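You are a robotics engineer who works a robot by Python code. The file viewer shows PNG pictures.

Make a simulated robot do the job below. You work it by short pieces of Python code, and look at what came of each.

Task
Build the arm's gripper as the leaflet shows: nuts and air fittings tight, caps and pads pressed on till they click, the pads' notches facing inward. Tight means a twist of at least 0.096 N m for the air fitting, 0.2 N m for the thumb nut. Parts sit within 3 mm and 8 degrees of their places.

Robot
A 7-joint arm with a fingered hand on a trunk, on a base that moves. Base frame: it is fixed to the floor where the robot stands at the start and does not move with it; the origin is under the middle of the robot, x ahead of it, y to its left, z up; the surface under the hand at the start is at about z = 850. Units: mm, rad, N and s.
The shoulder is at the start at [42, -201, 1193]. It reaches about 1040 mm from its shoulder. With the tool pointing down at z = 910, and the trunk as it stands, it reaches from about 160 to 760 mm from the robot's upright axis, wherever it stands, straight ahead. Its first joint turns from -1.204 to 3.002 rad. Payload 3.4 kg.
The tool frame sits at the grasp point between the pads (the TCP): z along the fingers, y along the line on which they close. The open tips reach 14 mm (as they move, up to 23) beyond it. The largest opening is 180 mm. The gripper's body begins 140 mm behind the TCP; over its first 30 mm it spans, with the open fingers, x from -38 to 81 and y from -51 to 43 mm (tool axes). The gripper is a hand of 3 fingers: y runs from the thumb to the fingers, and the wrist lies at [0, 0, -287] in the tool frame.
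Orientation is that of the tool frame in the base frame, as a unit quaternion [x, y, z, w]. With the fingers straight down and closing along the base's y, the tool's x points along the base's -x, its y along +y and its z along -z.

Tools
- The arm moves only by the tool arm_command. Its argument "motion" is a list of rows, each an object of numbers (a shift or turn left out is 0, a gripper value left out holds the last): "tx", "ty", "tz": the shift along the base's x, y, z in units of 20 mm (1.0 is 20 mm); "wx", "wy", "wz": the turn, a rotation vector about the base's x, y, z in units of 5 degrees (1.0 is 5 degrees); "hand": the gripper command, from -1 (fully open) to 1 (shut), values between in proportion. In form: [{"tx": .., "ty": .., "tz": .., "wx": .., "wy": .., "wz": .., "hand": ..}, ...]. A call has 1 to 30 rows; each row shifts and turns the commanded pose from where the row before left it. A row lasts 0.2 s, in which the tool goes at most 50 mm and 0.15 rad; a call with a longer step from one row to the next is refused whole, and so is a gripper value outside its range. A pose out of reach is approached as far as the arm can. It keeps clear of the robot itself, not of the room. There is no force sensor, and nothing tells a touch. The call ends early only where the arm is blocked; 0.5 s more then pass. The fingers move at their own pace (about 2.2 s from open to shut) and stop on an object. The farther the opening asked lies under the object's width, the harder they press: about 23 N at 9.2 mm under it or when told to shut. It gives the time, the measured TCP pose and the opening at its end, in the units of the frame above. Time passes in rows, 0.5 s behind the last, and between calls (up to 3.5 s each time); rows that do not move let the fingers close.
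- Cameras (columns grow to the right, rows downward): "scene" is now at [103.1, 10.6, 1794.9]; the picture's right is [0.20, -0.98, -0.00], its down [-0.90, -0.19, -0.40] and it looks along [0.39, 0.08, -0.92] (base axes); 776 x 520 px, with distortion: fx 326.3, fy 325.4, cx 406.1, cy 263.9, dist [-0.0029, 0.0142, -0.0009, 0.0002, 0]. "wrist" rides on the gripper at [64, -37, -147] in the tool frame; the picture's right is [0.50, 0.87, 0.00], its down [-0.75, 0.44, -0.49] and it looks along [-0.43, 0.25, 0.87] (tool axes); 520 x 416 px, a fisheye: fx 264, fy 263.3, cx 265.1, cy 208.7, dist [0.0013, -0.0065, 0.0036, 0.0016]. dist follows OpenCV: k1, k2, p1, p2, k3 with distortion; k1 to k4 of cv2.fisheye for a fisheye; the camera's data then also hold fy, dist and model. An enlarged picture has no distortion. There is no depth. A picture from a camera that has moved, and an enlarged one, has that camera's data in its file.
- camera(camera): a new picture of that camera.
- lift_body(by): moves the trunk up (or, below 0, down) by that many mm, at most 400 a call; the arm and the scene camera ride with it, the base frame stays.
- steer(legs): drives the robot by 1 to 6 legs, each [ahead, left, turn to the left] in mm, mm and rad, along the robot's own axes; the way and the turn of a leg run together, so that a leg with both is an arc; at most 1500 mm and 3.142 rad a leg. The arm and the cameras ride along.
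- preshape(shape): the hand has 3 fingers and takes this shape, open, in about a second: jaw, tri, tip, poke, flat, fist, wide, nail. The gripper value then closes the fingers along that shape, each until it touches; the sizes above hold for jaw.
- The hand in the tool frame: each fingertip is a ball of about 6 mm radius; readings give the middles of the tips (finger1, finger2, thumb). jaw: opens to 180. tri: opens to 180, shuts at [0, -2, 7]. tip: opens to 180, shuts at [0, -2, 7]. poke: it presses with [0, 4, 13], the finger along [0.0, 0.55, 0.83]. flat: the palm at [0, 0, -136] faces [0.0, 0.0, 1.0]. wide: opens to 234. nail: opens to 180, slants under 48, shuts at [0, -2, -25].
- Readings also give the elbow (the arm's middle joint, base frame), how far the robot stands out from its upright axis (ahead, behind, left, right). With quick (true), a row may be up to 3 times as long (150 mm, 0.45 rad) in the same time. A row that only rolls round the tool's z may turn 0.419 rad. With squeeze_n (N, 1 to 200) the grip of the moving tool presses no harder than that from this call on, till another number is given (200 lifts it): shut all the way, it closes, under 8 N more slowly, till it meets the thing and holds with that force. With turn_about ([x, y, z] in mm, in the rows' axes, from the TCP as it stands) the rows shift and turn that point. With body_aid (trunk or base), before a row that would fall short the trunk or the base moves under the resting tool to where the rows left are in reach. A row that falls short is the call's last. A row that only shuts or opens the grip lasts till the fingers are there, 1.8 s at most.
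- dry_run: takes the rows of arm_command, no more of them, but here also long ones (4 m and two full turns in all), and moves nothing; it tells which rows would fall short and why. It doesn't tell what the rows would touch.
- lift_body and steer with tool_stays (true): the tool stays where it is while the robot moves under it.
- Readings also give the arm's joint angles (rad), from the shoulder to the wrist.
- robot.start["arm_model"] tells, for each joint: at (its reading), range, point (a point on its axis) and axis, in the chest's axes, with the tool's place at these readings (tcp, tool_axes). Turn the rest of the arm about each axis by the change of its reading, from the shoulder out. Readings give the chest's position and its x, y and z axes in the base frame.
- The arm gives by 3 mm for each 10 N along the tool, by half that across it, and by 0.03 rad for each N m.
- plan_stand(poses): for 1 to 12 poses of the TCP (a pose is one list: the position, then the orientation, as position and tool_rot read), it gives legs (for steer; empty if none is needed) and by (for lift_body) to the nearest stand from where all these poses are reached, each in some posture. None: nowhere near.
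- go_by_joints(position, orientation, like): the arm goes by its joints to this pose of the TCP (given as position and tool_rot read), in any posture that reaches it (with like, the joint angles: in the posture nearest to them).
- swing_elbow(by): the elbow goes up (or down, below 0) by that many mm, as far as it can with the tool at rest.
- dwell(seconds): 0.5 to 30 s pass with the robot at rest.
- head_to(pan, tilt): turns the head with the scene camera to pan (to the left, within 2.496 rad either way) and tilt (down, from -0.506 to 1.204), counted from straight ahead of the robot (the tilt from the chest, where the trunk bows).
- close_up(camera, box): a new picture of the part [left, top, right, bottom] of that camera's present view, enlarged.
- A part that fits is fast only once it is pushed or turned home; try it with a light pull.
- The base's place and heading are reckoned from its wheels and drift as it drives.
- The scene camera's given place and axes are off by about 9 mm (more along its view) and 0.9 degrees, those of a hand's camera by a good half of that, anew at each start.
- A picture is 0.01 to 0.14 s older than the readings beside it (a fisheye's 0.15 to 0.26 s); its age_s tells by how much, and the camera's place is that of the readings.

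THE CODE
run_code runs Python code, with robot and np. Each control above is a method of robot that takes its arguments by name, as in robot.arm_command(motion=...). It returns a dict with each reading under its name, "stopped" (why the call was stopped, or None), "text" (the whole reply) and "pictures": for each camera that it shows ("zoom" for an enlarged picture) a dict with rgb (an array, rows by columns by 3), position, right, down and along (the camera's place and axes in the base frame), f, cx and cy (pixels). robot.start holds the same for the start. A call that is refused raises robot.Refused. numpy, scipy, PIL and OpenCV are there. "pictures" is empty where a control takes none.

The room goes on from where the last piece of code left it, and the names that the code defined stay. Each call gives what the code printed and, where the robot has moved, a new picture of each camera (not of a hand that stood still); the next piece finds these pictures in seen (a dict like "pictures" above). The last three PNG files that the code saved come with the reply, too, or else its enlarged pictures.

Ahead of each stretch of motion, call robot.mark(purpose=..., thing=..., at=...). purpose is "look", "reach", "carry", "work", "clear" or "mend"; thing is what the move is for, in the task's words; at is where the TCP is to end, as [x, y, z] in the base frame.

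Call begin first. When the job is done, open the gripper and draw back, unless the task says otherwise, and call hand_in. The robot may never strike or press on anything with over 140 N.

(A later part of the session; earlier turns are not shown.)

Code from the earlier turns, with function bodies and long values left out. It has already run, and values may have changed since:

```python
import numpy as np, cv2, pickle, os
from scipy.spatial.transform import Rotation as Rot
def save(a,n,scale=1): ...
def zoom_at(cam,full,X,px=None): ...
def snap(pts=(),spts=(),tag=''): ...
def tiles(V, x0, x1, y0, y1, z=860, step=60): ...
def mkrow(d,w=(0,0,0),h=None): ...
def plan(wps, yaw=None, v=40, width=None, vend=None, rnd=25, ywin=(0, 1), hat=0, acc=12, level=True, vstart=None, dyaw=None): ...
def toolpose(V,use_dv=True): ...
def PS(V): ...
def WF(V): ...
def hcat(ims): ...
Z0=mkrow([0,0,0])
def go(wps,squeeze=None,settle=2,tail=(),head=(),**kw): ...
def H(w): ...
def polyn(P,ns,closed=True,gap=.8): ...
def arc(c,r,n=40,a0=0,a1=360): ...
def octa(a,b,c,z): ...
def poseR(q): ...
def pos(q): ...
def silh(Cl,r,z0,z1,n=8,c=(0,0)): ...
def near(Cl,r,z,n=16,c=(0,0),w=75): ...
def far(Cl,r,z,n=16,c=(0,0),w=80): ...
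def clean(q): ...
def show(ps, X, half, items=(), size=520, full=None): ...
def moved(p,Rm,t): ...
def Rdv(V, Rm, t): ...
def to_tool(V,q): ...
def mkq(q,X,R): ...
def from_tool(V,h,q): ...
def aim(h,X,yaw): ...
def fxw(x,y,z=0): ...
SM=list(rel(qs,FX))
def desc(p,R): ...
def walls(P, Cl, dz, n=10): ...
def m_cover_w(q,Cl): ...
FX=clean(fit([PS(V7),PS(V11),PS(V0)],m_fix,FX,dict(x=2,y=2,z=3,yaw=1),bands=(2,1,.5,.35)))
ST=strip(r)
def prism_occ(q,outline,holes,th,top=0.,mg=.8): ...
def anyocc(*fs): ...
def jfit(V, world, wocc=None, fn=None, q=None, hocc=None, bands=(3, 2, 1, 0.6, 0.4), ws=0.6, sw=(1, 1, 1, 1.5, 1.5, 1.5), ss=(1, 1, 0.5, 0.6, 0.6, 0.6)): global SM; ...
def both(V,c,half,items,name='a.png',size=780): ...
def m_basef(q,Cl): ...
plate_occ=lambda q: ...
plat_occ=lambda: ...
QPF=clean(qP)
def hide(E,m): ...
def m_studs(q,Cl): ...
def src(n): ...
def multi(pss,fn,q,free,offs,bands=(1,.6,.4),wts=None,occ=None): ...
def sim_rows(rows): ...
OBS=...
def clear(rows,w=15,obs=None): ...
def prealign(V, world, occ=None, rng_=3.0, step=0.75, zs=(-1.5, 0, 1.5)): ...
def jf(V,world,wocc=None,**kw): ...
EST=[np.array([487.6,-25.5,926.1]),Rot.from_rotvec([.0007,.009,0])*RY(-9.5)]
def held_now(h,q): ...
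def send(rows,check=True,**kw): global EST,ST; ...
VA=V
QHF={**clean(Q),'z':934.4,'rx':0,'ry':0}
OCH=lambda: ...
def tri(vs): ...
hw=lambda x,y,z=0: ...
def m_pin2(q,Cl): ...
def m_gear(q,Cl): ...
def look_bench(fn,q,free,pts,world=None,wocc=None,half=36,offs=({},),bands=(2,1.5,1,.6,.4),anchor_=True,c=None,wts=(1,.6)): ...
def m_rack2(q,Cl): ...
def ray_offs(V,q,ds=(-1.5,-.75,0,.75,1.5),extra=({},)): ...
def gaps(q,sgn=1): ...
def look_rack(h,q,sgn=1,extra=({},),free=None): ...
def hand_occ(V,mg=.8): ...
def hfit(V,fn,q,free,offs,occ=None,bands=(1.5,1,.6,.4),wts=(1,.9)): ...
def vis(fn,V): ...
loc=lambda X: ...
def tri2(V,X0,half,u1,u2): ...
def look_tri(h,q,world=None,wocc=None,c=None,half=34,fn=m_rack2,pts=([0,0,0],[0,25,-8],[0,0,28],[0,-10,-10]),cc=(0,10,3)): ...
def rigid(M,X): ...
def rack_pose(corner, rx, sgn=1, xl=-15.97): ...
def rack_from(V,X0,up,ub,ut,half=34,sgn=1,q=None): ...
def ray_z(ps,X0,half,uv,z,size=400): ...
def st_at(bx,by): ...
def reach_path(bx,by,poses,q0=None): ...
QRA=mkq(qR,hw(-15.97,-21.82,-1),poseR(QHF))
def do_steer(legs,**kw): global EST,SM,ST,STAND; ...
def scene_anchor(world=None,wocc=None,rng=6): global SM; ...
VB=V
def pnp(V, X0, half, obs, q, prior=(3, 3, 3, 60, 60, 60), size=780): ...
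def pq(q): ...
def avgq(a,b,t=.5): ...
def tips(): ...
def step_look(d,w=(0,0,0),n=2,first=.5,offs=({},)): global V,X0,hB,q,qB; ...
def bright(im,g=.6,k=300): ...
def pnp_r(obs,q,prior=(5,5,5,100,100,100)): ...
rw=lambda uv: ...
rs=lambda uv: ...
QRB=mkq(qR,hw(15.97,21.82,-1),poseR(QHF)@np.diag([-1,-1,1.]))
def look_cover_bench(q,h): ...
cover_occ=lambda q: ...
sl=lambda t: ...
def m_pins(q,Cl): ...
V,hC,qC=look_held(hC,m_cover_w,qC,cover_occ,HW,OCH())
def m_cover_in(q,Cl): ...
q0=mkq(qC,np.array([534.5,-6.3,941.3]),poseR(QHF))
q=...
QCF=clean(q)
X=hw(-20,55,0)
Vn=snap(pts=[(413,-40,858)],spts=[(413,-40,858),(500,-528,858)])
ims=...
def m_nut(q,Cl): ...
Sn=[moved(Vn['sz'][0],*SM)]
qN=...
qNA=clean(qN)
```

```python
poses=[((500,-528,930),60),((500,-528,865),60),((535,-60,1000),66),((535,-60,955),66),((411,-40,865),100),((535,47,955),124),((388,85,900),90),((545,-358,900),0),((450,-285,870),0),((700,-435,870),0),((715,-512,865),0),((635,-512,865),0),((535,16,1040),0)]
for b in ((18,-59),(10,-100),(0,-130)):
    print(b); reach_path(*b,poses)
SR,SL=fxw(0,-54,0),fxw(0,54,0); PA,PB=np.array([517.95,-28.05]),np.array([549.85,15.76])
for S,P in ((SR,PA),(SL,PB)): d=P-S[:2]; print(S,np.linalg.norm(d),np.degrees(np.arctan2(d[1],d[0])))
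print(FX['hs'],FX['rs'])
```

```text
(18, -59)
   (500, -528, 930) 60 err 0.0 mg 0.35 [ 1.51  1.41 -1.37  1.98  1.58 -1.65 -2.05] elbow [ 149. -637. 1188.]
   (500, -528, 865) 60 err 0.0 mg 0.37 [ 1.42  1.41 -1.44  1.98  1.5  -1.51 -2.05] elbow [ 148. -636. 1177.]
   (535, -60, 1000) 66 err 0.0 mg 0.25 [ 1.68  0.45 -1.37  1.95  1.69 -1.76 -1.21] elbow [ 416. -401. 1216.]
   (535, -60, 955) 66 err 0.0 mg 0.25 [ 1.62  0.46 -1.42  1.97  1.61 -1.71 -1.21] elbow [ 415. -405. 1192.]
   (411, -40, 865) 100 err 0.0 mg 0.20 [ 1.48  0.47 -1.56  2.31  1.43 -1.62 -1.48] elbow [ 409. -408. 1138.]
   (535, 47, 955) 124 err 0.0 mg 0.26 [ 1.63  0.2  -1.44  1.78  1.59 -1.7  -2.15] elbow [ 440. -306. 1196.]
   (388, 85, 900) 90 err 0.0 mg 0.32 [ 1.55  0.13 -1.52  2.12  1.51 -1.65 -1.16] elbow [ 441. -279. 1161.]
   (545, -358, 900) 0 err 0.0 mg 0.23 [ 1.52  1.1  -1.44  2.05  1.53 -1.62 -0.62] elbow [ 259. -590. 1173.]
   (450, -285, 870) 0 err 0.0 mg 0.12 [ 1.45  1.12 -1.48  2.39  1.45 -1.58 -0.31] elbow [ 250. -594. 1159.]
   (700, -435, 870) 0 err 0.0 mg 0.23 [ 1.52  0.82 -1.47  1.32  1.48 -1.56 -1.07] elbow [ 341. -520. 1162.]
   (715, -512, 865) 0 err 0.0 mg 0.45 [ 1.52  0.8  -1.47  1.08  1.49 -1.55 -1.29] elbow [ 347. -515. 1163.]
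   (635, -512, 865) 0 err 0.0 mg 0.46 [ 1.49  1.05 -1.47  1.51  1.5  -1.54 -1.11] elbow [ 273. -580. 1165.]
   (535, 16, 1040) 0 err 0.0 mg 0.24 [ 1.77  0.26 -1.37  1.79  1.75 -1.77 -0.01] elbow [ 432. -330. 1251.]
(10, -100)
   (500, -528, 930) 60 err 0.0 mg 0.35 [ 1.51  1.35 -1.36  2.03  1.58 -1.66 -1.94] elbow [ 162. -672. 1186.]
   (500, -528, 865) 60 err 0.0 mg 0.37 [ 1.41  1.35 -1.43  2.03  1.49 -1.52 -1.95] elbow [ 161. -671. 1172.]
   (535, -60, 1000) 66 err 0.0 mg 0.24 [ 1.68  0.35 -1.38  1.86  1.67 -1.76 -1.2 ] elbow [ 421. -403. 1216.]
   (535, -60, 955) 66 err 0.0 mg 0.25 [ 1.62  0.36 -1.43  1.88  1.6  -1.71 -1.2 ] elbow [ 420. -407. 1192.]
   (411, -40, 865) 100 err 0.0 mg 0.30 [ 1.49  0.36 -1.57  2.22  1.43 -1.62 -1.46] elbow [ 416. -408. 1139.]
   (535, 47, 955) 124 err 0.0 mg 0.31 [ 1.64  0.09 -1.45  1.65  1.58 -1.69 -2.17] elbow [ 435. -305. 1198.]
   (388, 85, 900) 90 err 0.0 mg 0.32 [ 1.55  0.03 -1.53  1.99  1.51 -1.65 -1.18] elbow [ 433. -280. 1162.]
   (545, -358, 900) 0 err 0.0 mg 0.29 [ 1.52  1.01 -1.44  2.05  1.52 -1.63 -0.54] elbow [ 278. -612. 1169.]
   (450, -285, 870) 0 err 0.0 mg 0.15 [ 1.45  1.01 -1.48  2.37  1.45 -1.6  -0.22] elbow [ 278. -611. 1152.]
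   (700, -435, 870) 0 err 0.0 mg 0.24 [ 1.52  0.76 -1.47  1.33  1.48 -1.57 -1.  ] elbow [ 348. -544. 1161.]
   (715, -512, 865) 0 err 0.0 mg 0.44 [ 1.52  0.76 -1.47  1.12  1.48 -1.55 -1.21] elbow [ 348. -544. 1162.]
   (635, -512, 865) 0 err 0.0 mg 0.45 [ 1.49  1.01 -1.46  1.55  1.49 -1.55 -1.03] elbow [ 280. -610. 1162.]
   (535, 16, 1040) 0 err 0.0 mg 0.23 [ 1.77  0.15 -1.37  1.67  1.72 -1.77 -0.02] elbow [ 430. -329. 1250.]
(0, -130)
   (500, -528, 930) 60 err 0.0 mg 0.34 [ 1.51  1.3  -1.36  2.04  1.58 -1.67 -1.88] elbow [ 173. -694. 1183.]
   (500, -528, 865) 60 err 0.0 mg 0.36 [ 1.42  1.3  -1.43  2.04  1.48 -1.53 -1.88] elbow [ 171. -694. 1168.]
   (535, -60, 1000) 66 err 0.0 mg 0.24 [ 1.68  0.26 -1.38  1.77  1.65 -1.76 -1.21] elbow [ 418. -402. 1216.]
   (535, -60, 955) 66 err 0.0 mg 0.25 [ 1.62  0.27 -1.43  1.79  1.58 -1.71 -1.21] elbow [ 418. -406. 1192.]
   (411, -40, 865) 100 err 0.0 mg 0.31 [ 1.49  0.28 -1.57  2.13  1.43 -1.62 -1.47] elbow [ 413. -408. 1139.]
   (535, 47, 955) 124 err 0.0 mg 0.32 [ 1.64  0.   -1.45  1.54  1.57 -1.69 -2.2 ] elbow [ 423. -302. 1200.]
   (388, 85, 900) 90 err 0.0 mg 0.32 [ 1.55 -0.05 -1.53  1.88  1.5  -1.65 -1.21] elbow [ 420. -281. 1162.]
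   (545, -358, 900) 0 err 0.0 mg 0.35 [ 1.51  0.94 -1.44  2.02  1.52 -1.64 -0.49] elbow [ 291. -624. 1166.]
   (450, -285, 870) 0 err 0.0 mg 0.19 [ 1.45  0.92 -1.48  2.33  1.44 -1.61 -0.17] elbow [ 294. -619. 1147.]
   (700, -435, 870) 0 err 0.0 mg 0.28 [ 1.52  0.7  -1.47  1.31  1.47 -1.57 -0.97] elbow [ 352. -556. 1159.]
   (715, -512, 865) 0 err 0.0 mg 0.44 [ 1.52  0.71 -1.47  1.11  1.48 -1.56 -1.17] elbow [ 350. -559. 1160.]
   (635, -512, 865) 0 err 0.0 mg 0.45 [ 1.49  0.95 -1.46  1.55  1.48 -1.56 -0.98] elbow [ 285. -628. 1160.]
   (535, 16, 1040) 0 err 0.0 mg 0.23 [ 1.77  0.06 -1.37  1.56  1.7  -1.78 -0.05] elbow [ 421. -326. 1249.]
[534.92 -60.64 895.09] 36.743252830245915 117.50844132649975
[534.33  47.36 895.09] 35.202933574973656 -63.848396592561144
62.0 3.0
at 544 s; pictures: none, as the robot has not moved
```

```python
robot.mark(purpose='clear',thing='cover',at=[520.,-6.,995.])
rows=plan([(520.5,-6,1000),(497,-100,985),(481,-157,925)],yaw=66,v=34,rnd=20,ywin=(.25,1),width=46,hat=.3)
print([np.round(p,0) for p,R in sim_rows(rows)],clear(rows,88,{k:OBS[k] for k in ('studL','studR','sensL','sensR')}))
send(rows[:3]+rows[3:]+[Z0]*1)
V=snap(spts=[hw(0,a,0) for a in (-40,40)]+[fxw(-45,30,-20),fxw(-45,-50,-20)]); o=pos(QHF); tiles(V,o[0]-62,o[0]+62,o[1]-85,o[1]+85,z=915,step=60)
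for X in (hw(0,-65,0),hw(-28,-50,0),hw(-28,0,0)): V['wz'].append(zoom_at('wrist',V['w'],X))
save(hcat([bright(show(PS(V),hw(-12,-62,-2),32,[],780,full=WF(V))),bright(show(PS(V),hw(-20,0,0),50,[],780,full=WF(V)))]),'a.png')
```

```text
[array([521.,  -6., 951.]), array([521.,  -6., 968.]), array([519., -11., 994.]), array([512., -41., 994.]), array([504., -71., 990.]), array([ 497., -100.,  981.]), array([ 491., -123.,  961.]), array([ 485., -142.,  941.]), array([ 482., -153.,  929.]), array([ 481., -157.,  925.])] {'studL': 28, 'studR': 26, 'sensL': 2, 'sensR': 4}
t 546.7 pos [478.5, -156.3, 926.5] yaw 66.2 lean(mrad) -2 -1 w 46.9 q [1.52, 1.438, -1.365, 2.033, 1.587, -1.656, -2.131] stopped None
   read-est [-2.5  0.7  1.5] rot [-1.09  1.68  3.01]
at 547 s; pictures: scene, wrist, a.png
```

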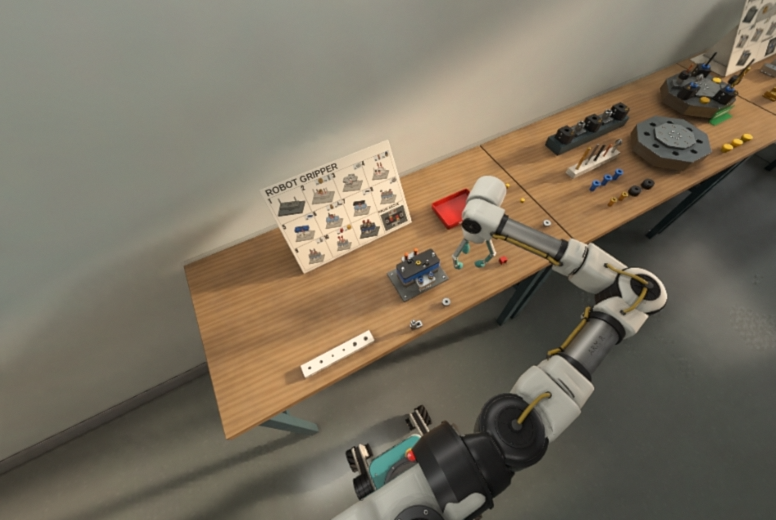

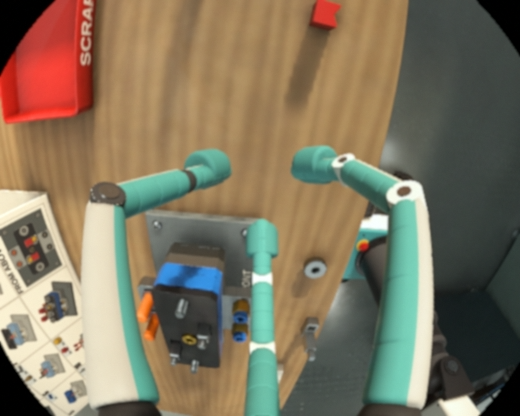

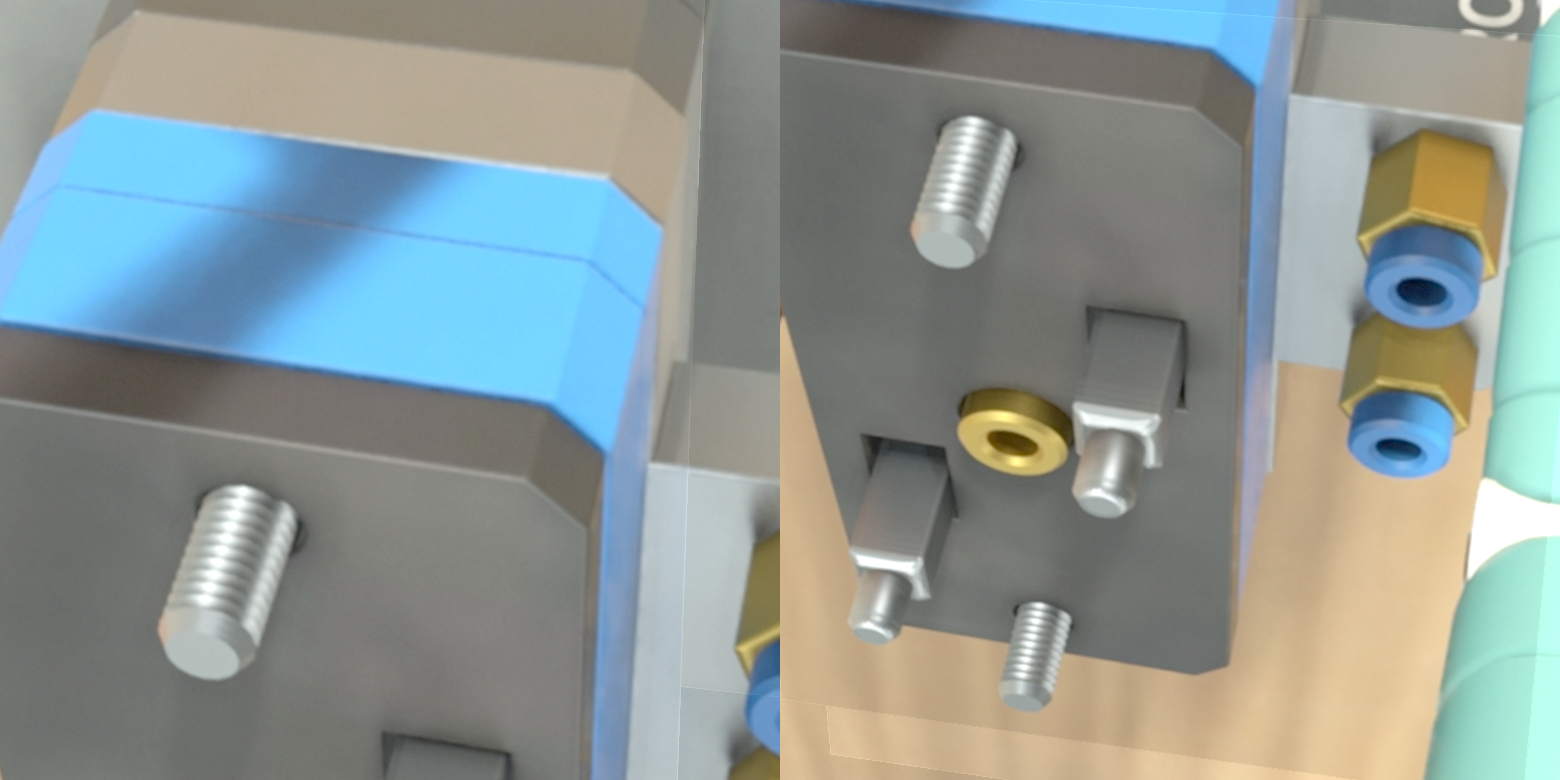

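```python
QCF=mkq(QCF,pos(QCF),Rot.from_euler('z',QCF['yaw'],degrees=True).as_matrix())
def m_cover_o(q,Cl): return np.vstack([polyn(octa(q['a'],q['b'],q['ch'],0),[3,22,3,50,3,22,3,50]),walls(octa(q['a'],q['b'],q['ch'],0),Cl,-q['h'],20)])
CW=[(m_cover_o,QCF),(m_studs,FX),(m_basef,FX)]
OCC=lambda:anyocc(prism_occ(QCF,octa(28,65.2,5,0),[],33.),plate_occ(QPF),plat_occ())
jf(V,CW,OCC()); print(desc(*toolpose(V))); VS=V
both(V,pos(QCF),80,CW+[(m_rack2,QRA),(m_rack2,QRB)])
def m_disc(q,Cl): return arc((0,0,0),q['r'],24)
def disc(V,P,r,free=None,zs=(-1,0,1)):
    return clean(multi([PS(V),V['SS']],m_disc,dict(x=P[0],y=P[1],z=P[2],yaw=0,r=r),free or dict(x=1,y=1,z=1.5,r=.3),[dict(x=a,y=b,z=c) for a in (-.5,.5) for b in (-.5,.5) for c in zs],bands=(.8,.5,.35)))
for nm,P,r in (('studR',fxw(0,-54,62),3),('studL',fxw(0,54,62),3),('pinA',np.r_[PA,965.3],2.2),('pinB',np.r_[PB,965.3],2.2),('hub',hw(0,0,12.5),6.2)): print(nm); disc(V,P,r)
```

```text
prealign [ 3.   2.3 -1.4] 2.36
 inl ['150/196 0.08', '201/333 0.09'] x [-0.34 -0.62  0.6  -1.33 -1.03  1.69] sd [0.21 0.17 0.31 0.8  0.77 0.8 ] scene [-0.05 -0.04  0.13 -0.01 -0.02  0.04]
[ 479.79 -155.47  925.93] yaw 66.22 tilt [-0.99  0.23]
studR
x=534.93(0.08) y=-61.07(0.06) z=956.88(0.08) r=3.04(0.04) | inl ['19/24 0.12', '24/24 0.04']
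studL
x=534.12(0.08) y=47.43(0.06) z=956.92(0.08) r=3.04(0.04) | inl ['18/24 0.10', '24/24 0.04']
pinA
x=517.89(0.08) y=-28.69(0.08) z=965.22(0.08) r=2.26(0.06) | inl ['17/24 0.09', '19/24 0.08']
pinB
x=549.63(0.10) y=15.52(0.09) z=965.23(0.11) r=2.10(0.06) | inl ['9/24 0.10', '21/24 0.10']
hub
x=534.34(0.08) y=-6.74(0.08) z=946.90(0.08) r=6.31(0.06) | inl ['18/24 0.05', '18/24 0.07']
at 547 s; pictures: a.png
```

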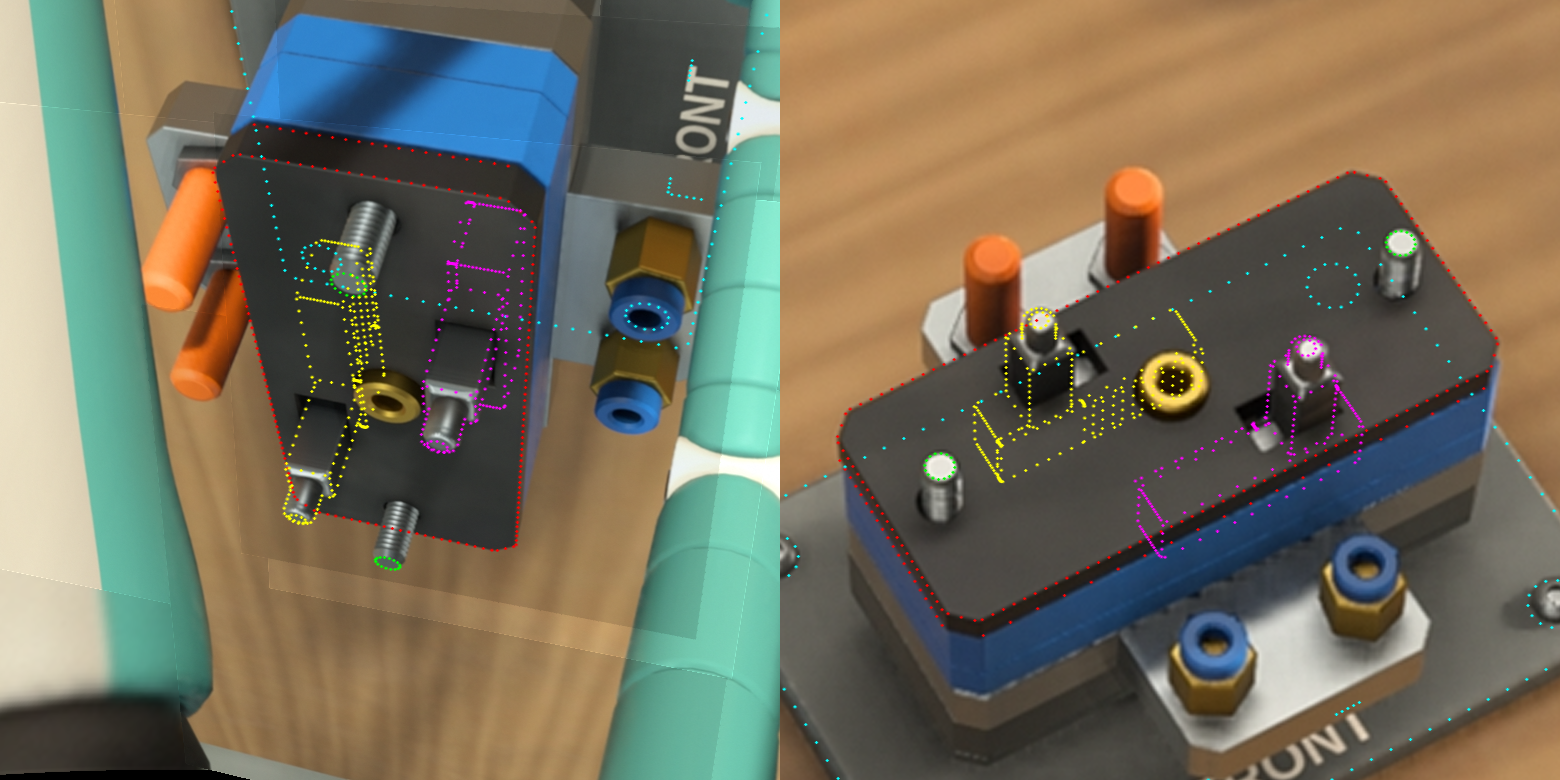

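```python
q=multi([PS(V),V['SS']],m_cover_o,QCF,dict(x=1,y=1,z=1.5,yaw=1,h=1),[{}],bands=(.8,.5,.35),wts=[1,1]); QCF=clean(q); CW[0]=(m_cover_o,QCF)
PA,PB=np.array([517.9,-28.5]),np.array([549.7,15.6])
# far nut's place from the head camera, before driving
s=robot.camera(camera='scene')['pictures']['scene']; zN=[moved(zoom_at('scene',s,(500,-528,858)),*SM)]
qN=multi([zN],m_nut,{**qNA,'x':500,'y':-528,'z':861.5},dict(x=4,y=4),[dict(x=a,y=b) for a in range(-9,10,3) for b in range(-9,10,3)],bands=(2,1.2,.8,.5))
d=pos(qN)[:2]-EST[0][:2]; print(d)
robot.mark(purpose='reach',thing='thumb nut',at=[float(qN['x']),float(qN['y']),926.])
r=do_steer([[float(round(d[0])),float(round(d[1])),0]])
ps,d=scene_anchor(CW)
save(show(ps,pos(QCF),85,CW,800),'b.png')
V,qN=look_bench(m_nut,clean(qN),dict(x=4,y=4,z=1,r=.5,ri=.5,h=2),[pos(qN),(545,-358,860),(545,-358,900),(635,-512,860),(715,-512,860),(700,-435,860)],anchor_=False,offs=[dict(x=a,y=b) for a in range(-8,9,4) for b in range(-8,9,4)],wts=(1,.01),half=24)
```

```text
x=534.74(0.03) y=-6.23(0.04) z=942.66(0.04) yaw=0.16(0.03) h=6.93(0.16) | inl ['119/316 0.07', '146/316 0.08']
x=496.81(0.06) y=-527.49(0.08) | inl ['42/88 0.09']
[  17.01 -372.02]
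t 549.4 pos [493.7, -535.7, 927.9] yaw 66.1 lean(mrad) -1 -3 w 46.9 q [1.524, 1.431, -1.363, 2.039, 1.587, -1.66, -2.121] stopped None
base [  3.6 308.3  -0. ] -> [ 18.7 -73.4  -0. ]
x=534.77(0.03) y=-12.80(0.04) | inl ['121/316 0.09']
fixture seen off by [ 0.03 -6.57  0.  ]
tool [ 494.99 -534.87  927.33] yaw 66.02 tilt [-3.58  0.52] vs est [0. 0. 0.]
x=496.06(0.05) y=-522.34(0.40) z=861.60(0.99) r=12.65(0.07) ri=5.20(0.05) h=11.30(0.38) | inl ['72/88 0.09', '7/88 0.10']
in tool [-12.12   4.18  65.68]
at 549 s; pictures: scene, wrist, b.png, a.png
```

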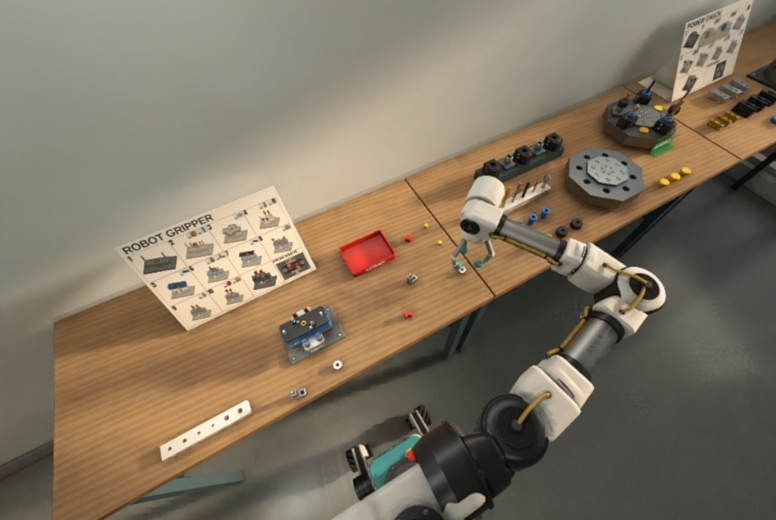

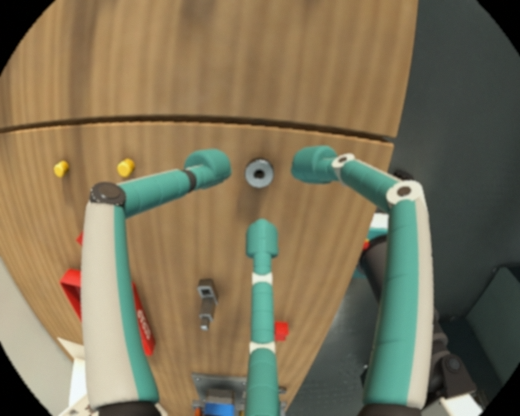

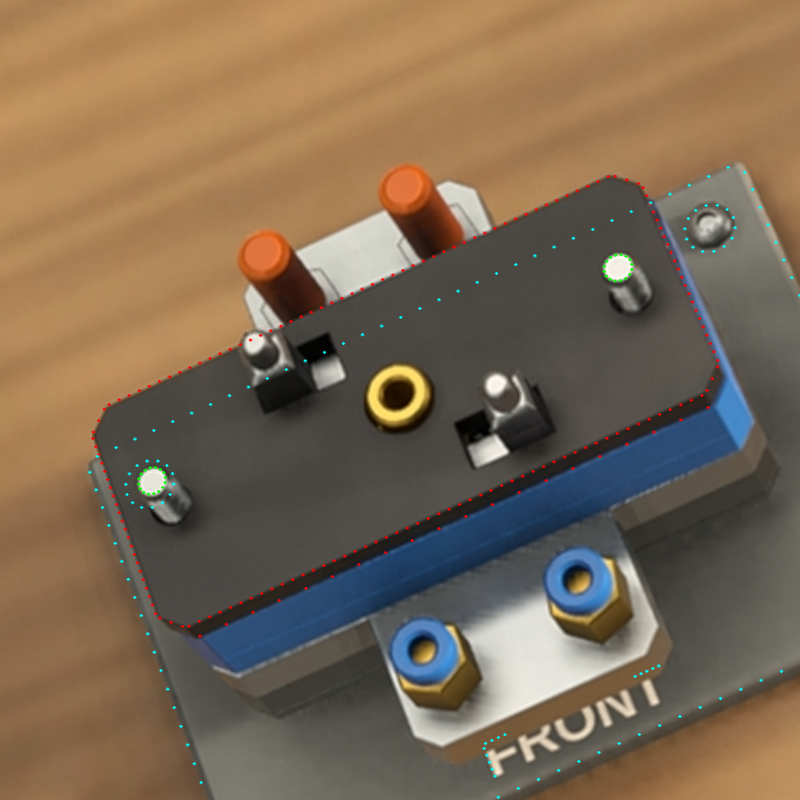

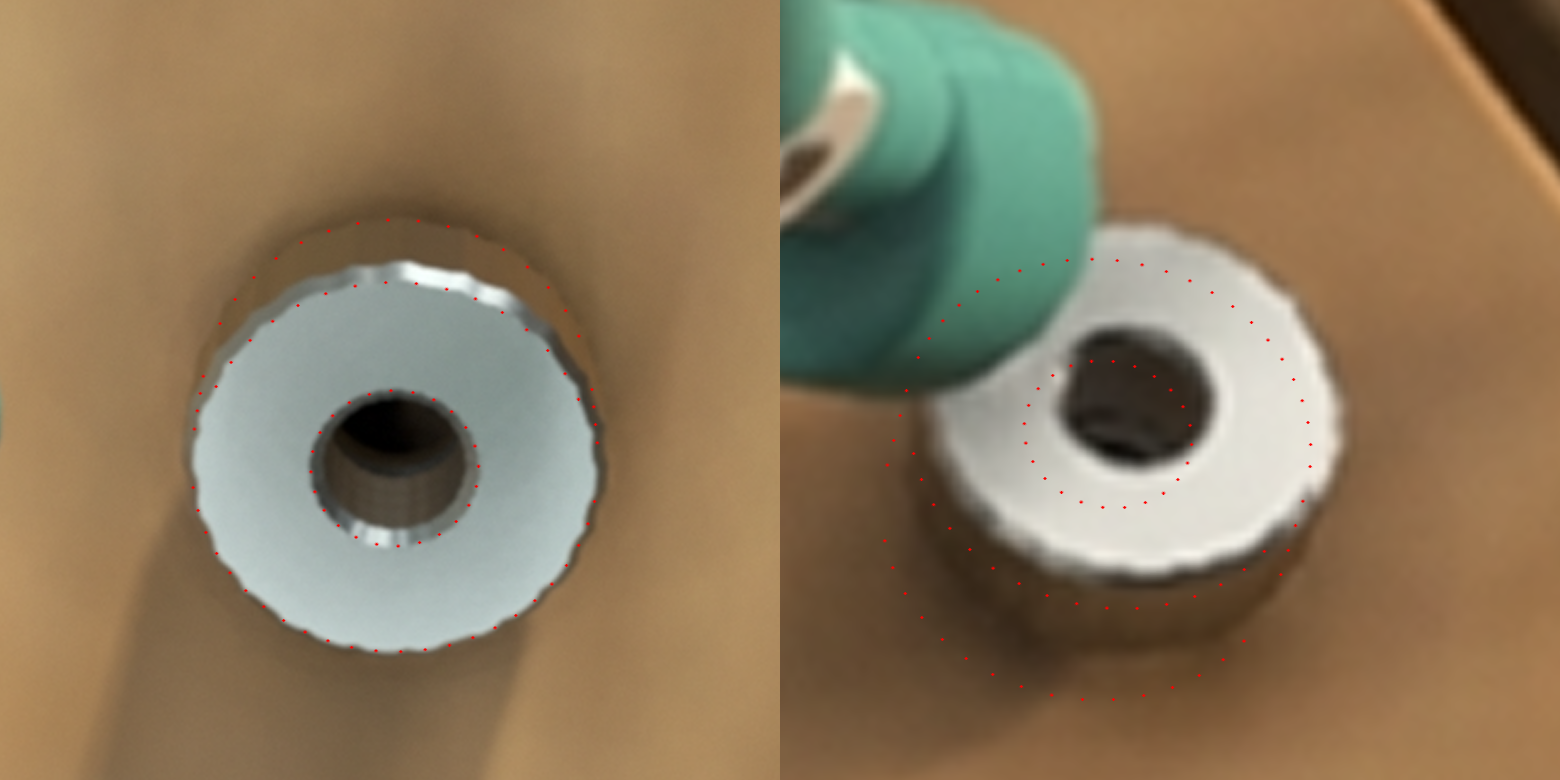

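```python
qN.update(r=12.9,c=.55,ri=5.2,h=11.6,z=862.3); qN=clean(multi([PS(V)],m_nut,qN,dict(x=1,y=1,z=3,h=1),[{}],bands=(.8,.5,.35)))
g=np.r_[pos(qN)[:2],866.5]
robot.mark(purpose='reach',thing='thumb nut',at=[float(v) for v in g])
go([g+[0,0,24],g],yaw=66,v=25,width=38,settle=3,vend=3)
qN['z']=862.3
V,qN=look_bench(m_nut,qN,dict(x=3,y=3,z=3),[pos(qN)],anchor_=False,offs=[dict(x=a,y=b) for a in (-2,0,2) for b in (-2,0,2)],wts=(1,.01),half=24)
```

```text
x=496.06(0.05) y=-522.16(0.35) z=861.28(0.93) h=10.93(0.36) | inl ['60/88 0.08']
t 551.5 pos [495.0, -527.0, 865.4] yaw 65.9 lean(mrad) -2 -1 w 38.0 q [1.415, 1.421, -1.415, 2.049, 1.501, -1.525, -2.098] stopped None
   read-est [-1.06 -4.84 -1.1 ] rot [-1.09  1.68 -1.43]
tool [ 496.06 -522.16  866.5 ] yaw 65.96 tilt [-0.63  0.27] vs est [0. 0. 0.]
x=495.73(0.06) y=-523.49(0.25) z=861.48(0.56) | inl ['68/88 0.10', '10/88 0.13']
in tool [ 1.34 -0.25  5.02]
at 552 s; pictures: scene, wrist, a.png
```

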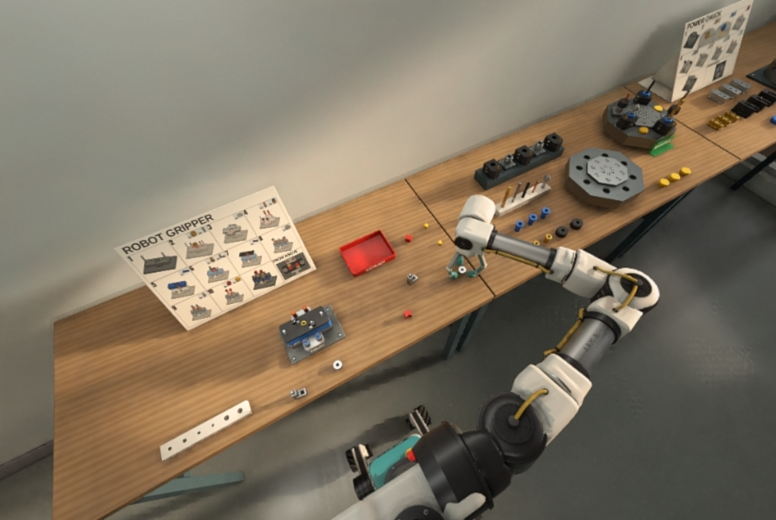

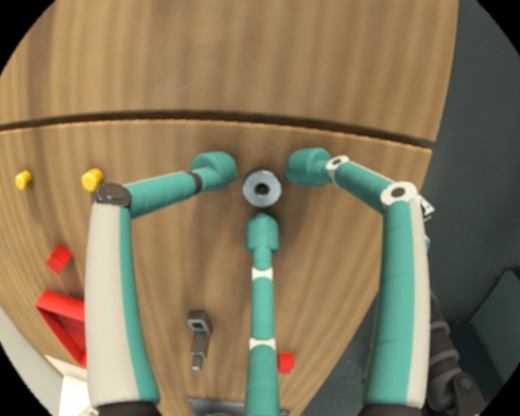

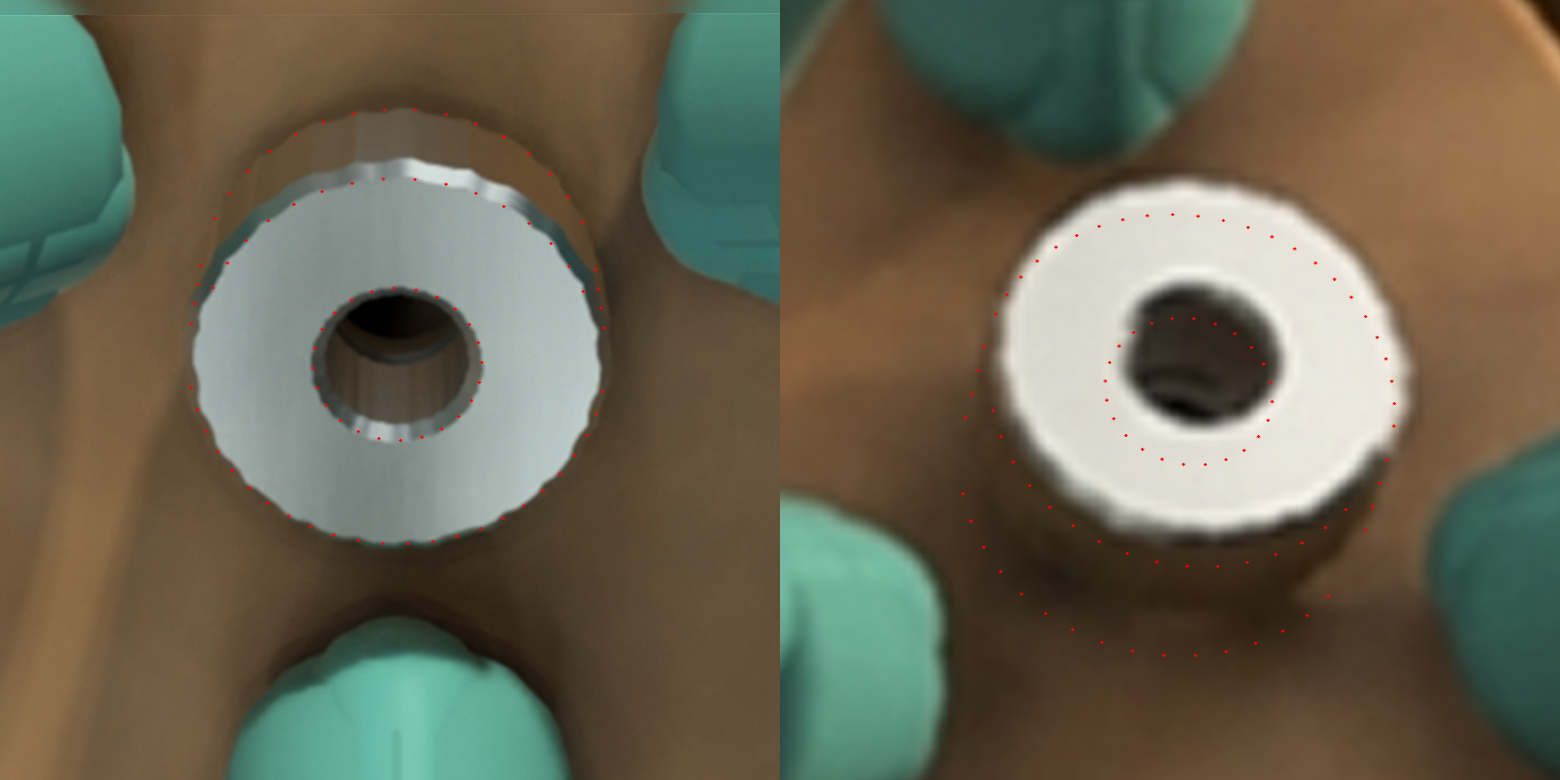

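```python
d=EST[1].apply([1.1,-0.2,0]); d[2]=-1.5
send([mkrow(d),Z0,H(0),Z0],squeeze_n=10); tips()
V,qN=look_bench(m_nut,qN,dict(x=3,y=3,z=3),[pos(qN)],anchor_=False,offs=[dict(x=a,y=b) for a in (-1,0,1) for b in (-1,0,1)],wts=(1,.01),half=24)
hN=to_tool(V,qN); print(ST['robot x, y, heading'])
ps,d=scene_anchor(CW)
```

```text
t 553.3 pos [493.7, -527.5, 864.8] yaw 65.9 lean(mrad) -2 -1 w 23.6 q [1.412, 1.422, -1.417, 2.046, 1.499, -1.524, -2.1] stopped None
   read-est [-2.09 -4.25 -0.2 ] rot [-0.46  1.41 -0.68]
w 23.6 r [17.51 15.3  17.8 ] az [ 31.69 151.93 -90.32] z [6.5 6.9 6. ] [5.061, -0.873]
tool [ 495.79 -523.25  865.  ] yaw 65.90 tilt [-0.27  3.75] vs est [0. 0. 0.]
x=495.76(0.06) y=-523.87(0.35) z=862.02(0.76) | inl ['48/88 0.07', '5/88 0.12']
in tool [ 0.57 -0.24  2.98]
[19.6, -66.1, -0.009]
x=534.76(0.03) y=-6.58(0.04) | inl ['124/316 0.09']
fixture seen off by [ 0.01 -0.35  0.  ]
at 553 s; pictures: scene, wrist, a.png
```

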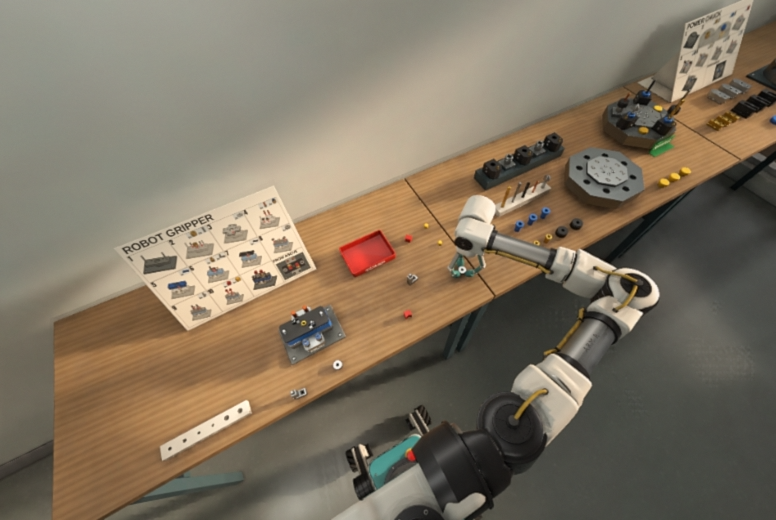

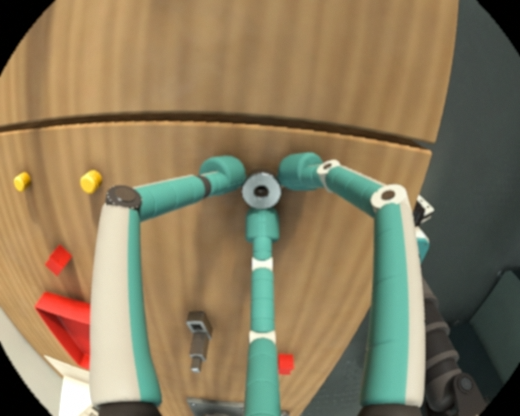

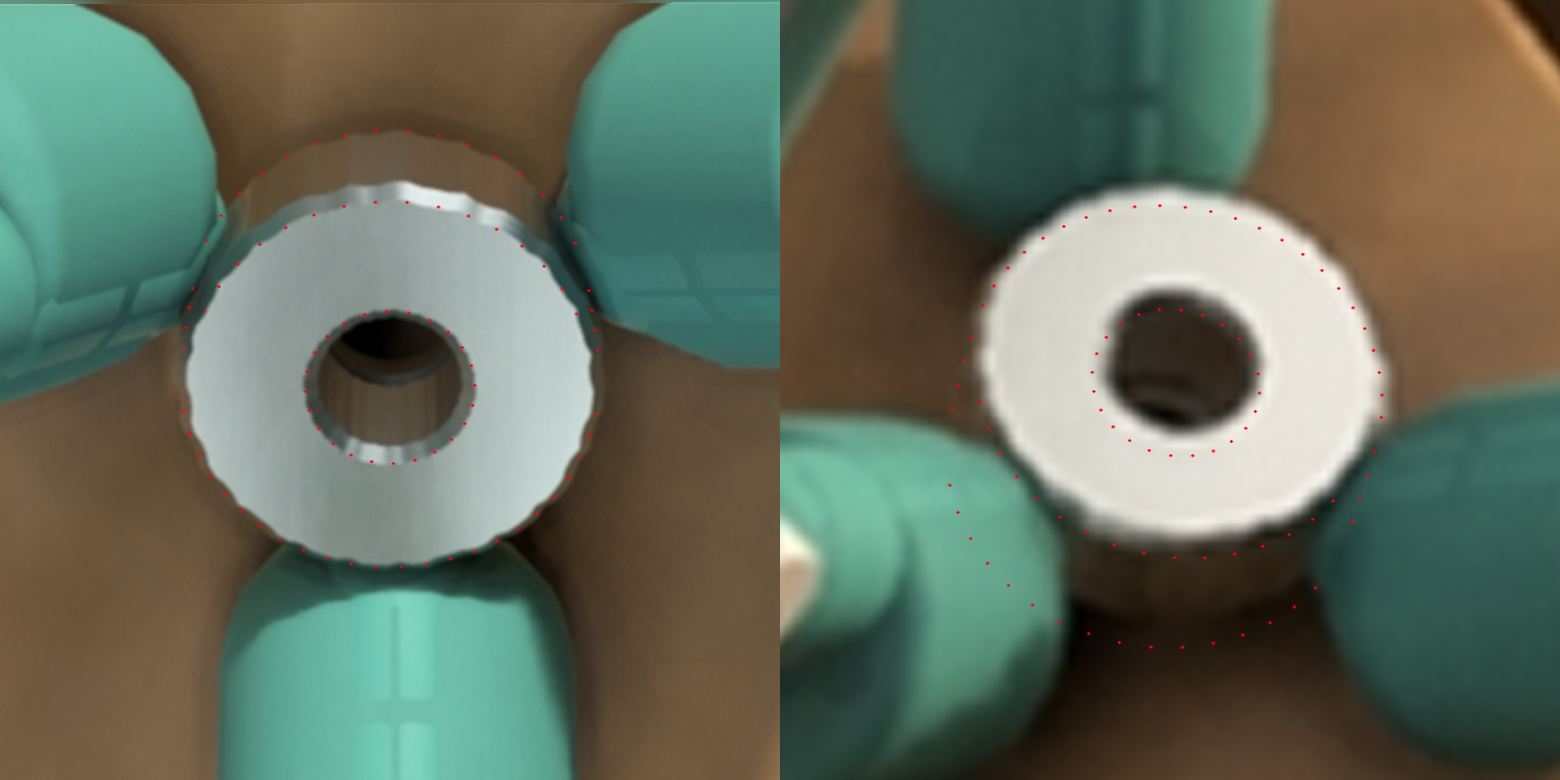

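```python
EST[0]=EST[0]+[0,1.5,0]
SR,SL=np.array([534.93,-60.85,956.9]),np.array([534.2,47.4,956.9])
g=aim(hN,SR+[0,0,17.5],66)
robot.mark(purpose='carry',thing='thumb nut',at=[float(v) for v in g])
go([EST[0]+[0,0,45],EST[0]+[8,80,95],g+[-3,-70,16],g+[0,-3,12],g],yaw=66,v=42,rnd=30,settle=3,vend=3)
def look_fix(h,q,fn,free,offs=({},),half=30,dz=5,rng=3.,extra=(),bands=(1.5,1,.6,.4),wts=(1,.7),pts=()):
    q=held_now(h,q) if h is not None else q; c=pos(q)-[0,0,dz]; o=pos(QCF)
    V=snap(spts=[c]+[o+[0,a,0] for a in (-40,40)]+[fxw(-45,30,-20),fxw(-45,-50,-20)]); tiles(V,o[0]-62,o[0]+62,o[1]-85,o[1]+85,z=915,step=70)
    for X in [c,pos(q)]+list(pts): V['wz'].append(zoom_at('wrist',V['w'],X))
    e0=EST[0].copy()
    if rng>3: 
        V['dv']=None; Rdv(V,np.eye(3),EST[0]-toolpose(V)[0]); prealign(V,CW,OCC(),rng_=rng); prealign(V,CW,OCC())
        jfit(V,CW,OCC(),bands=(1.2,.8,.6,.4))
    else:
        Rdv(V,np.eye(3),EST[0]-toolpose(V)[0]); jf(V,CW,OCC())
    print('tool',desc(*toolpose(V)),'vs est',EST[0]-e0)
    if h is not None: q=from_tool(V,h,q)
    q=clean(multi([PS(V),V['SS']],fn,q,free,offs,bands=bands,wts=list(wts))); h2=to_tool(V,q); print('in tool',h2[0])
    both(V,pos(q)-[0,0,dz],half,[(fn,q)]+CW[:2]+list(extra)); return V,q,h2
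V,qN,hN=look_fix(hN,qN,m_nut,dict(x=1,y=1,z=1.5,rx=30,ry=30),rng=6); print(pos(qN)-SR)
```

```text
t 557.4 pos [534.2, -64.6, 976.5] yaw 65.9 lean(mrad) 2 4 w 22.4 q [1.663, 0.445, -1.384, 1.981, 1.658, -1.74, -1.18] stopped None
   read-est [-0.75 -4.37 -0.88] rot [ 3.86 -2.27 -1.43]
prealign [0.05 4.6  0.  ] 3.04
prealign [ 0.2 -1.2  0.7] 2.24
 inl ['170/211 0.08', '148/244 0.09'] x [-0.2   0.62 -0.13 -0.98  0.05 -0.64] sd [0.2  0.17 0.17 0.78 0.74 0.66] scene [ 0.1   0.05  0.02 -0.02 -0.   -0.08]
tool [535.03 -56.35 977.88] yaw 65.86 tilt [ 2.83 -2.68] vs est [0.09 3.88 0.5 ]
x=534.64(0.05) y=-56.60(0.15) z=975.61(0.33) rx=6.35(11.07) ry=-17.65(17.06) | inl ['46/88 0.08', '7/88 0.10']
in tool [0.39 0.26 2.27]
[-0.29  4.25 18.71]
at 557 s; pictures: scene, wrist, a.png
```

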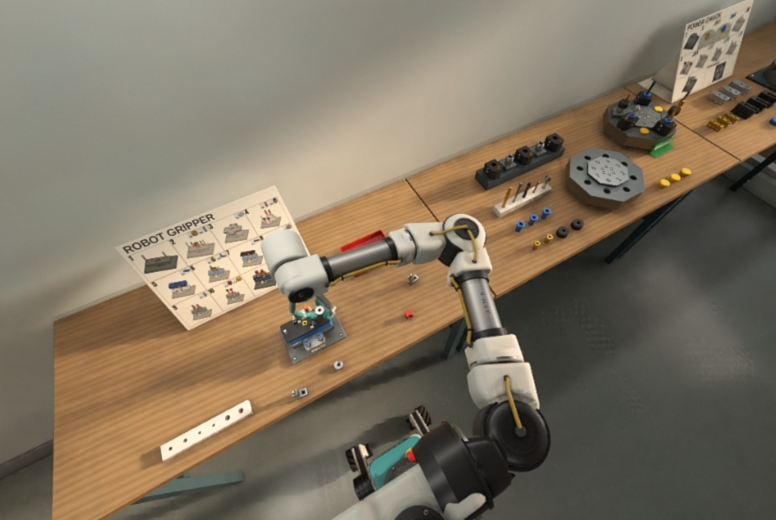

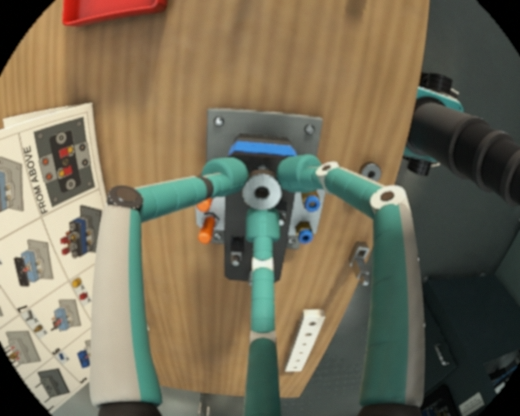

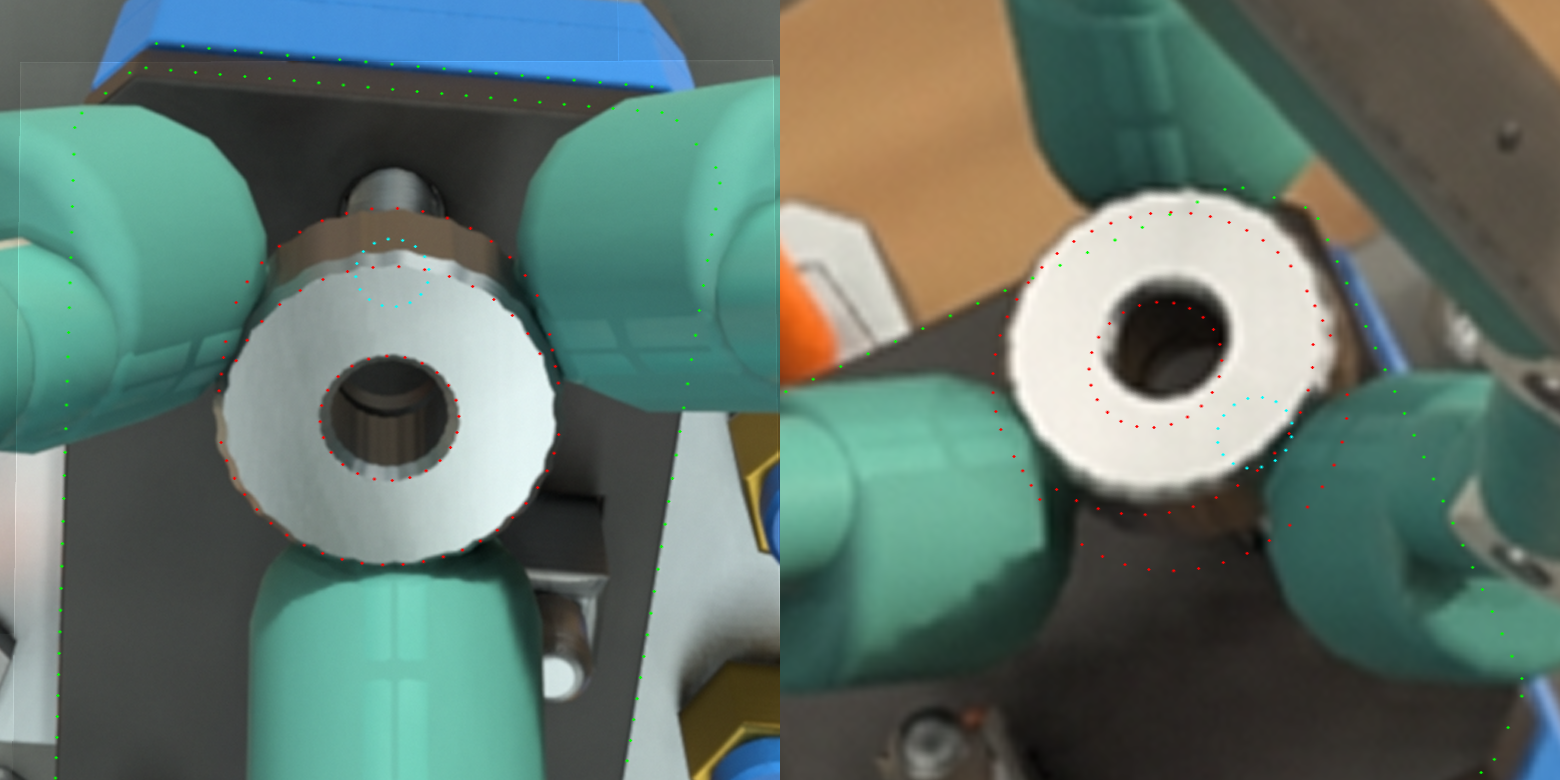

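```python
PINS=[(m_rack2,QRA),(m_rack2,QRB)]
save(hcat([bright(show(ps,pos(QCF)-[0,15,20],95,CW+PINS,900,full=f),.8,280) for ps,f in ((PS(V),WF(V)),(V.get('SS'),None))]),'a.png')
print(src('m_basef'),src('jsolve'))
```

```text
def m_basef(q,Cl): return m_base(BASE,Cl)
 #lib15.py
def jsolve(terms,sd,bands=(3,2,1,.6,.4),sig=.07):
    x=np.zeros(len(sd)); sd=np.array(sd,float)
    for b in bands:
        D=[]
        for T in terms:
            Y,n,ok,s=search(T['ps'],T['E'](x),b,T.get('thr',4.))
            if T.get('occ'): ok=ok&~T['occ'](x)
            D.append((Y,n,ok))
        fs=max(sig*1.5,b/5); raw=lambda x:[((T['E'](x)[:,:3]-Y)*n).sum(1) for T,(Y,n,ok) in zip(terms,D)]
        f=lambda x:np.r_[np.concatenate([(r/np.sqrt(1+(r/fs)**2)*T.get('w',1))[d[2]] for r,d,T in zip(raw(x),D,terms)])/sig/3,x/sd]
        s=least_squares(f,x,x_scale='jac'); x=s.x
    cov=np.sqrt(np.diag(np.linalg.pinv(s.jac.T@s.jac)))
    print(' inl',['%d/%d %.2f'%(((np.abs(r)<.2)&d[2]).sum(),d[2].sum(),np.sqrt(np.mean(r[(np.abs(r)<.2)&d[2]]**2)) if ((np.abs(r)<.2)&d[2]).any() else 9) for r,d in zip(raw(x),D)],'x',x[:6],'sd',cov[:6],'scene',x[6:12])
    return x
at 557 s; pictures: a.png
```

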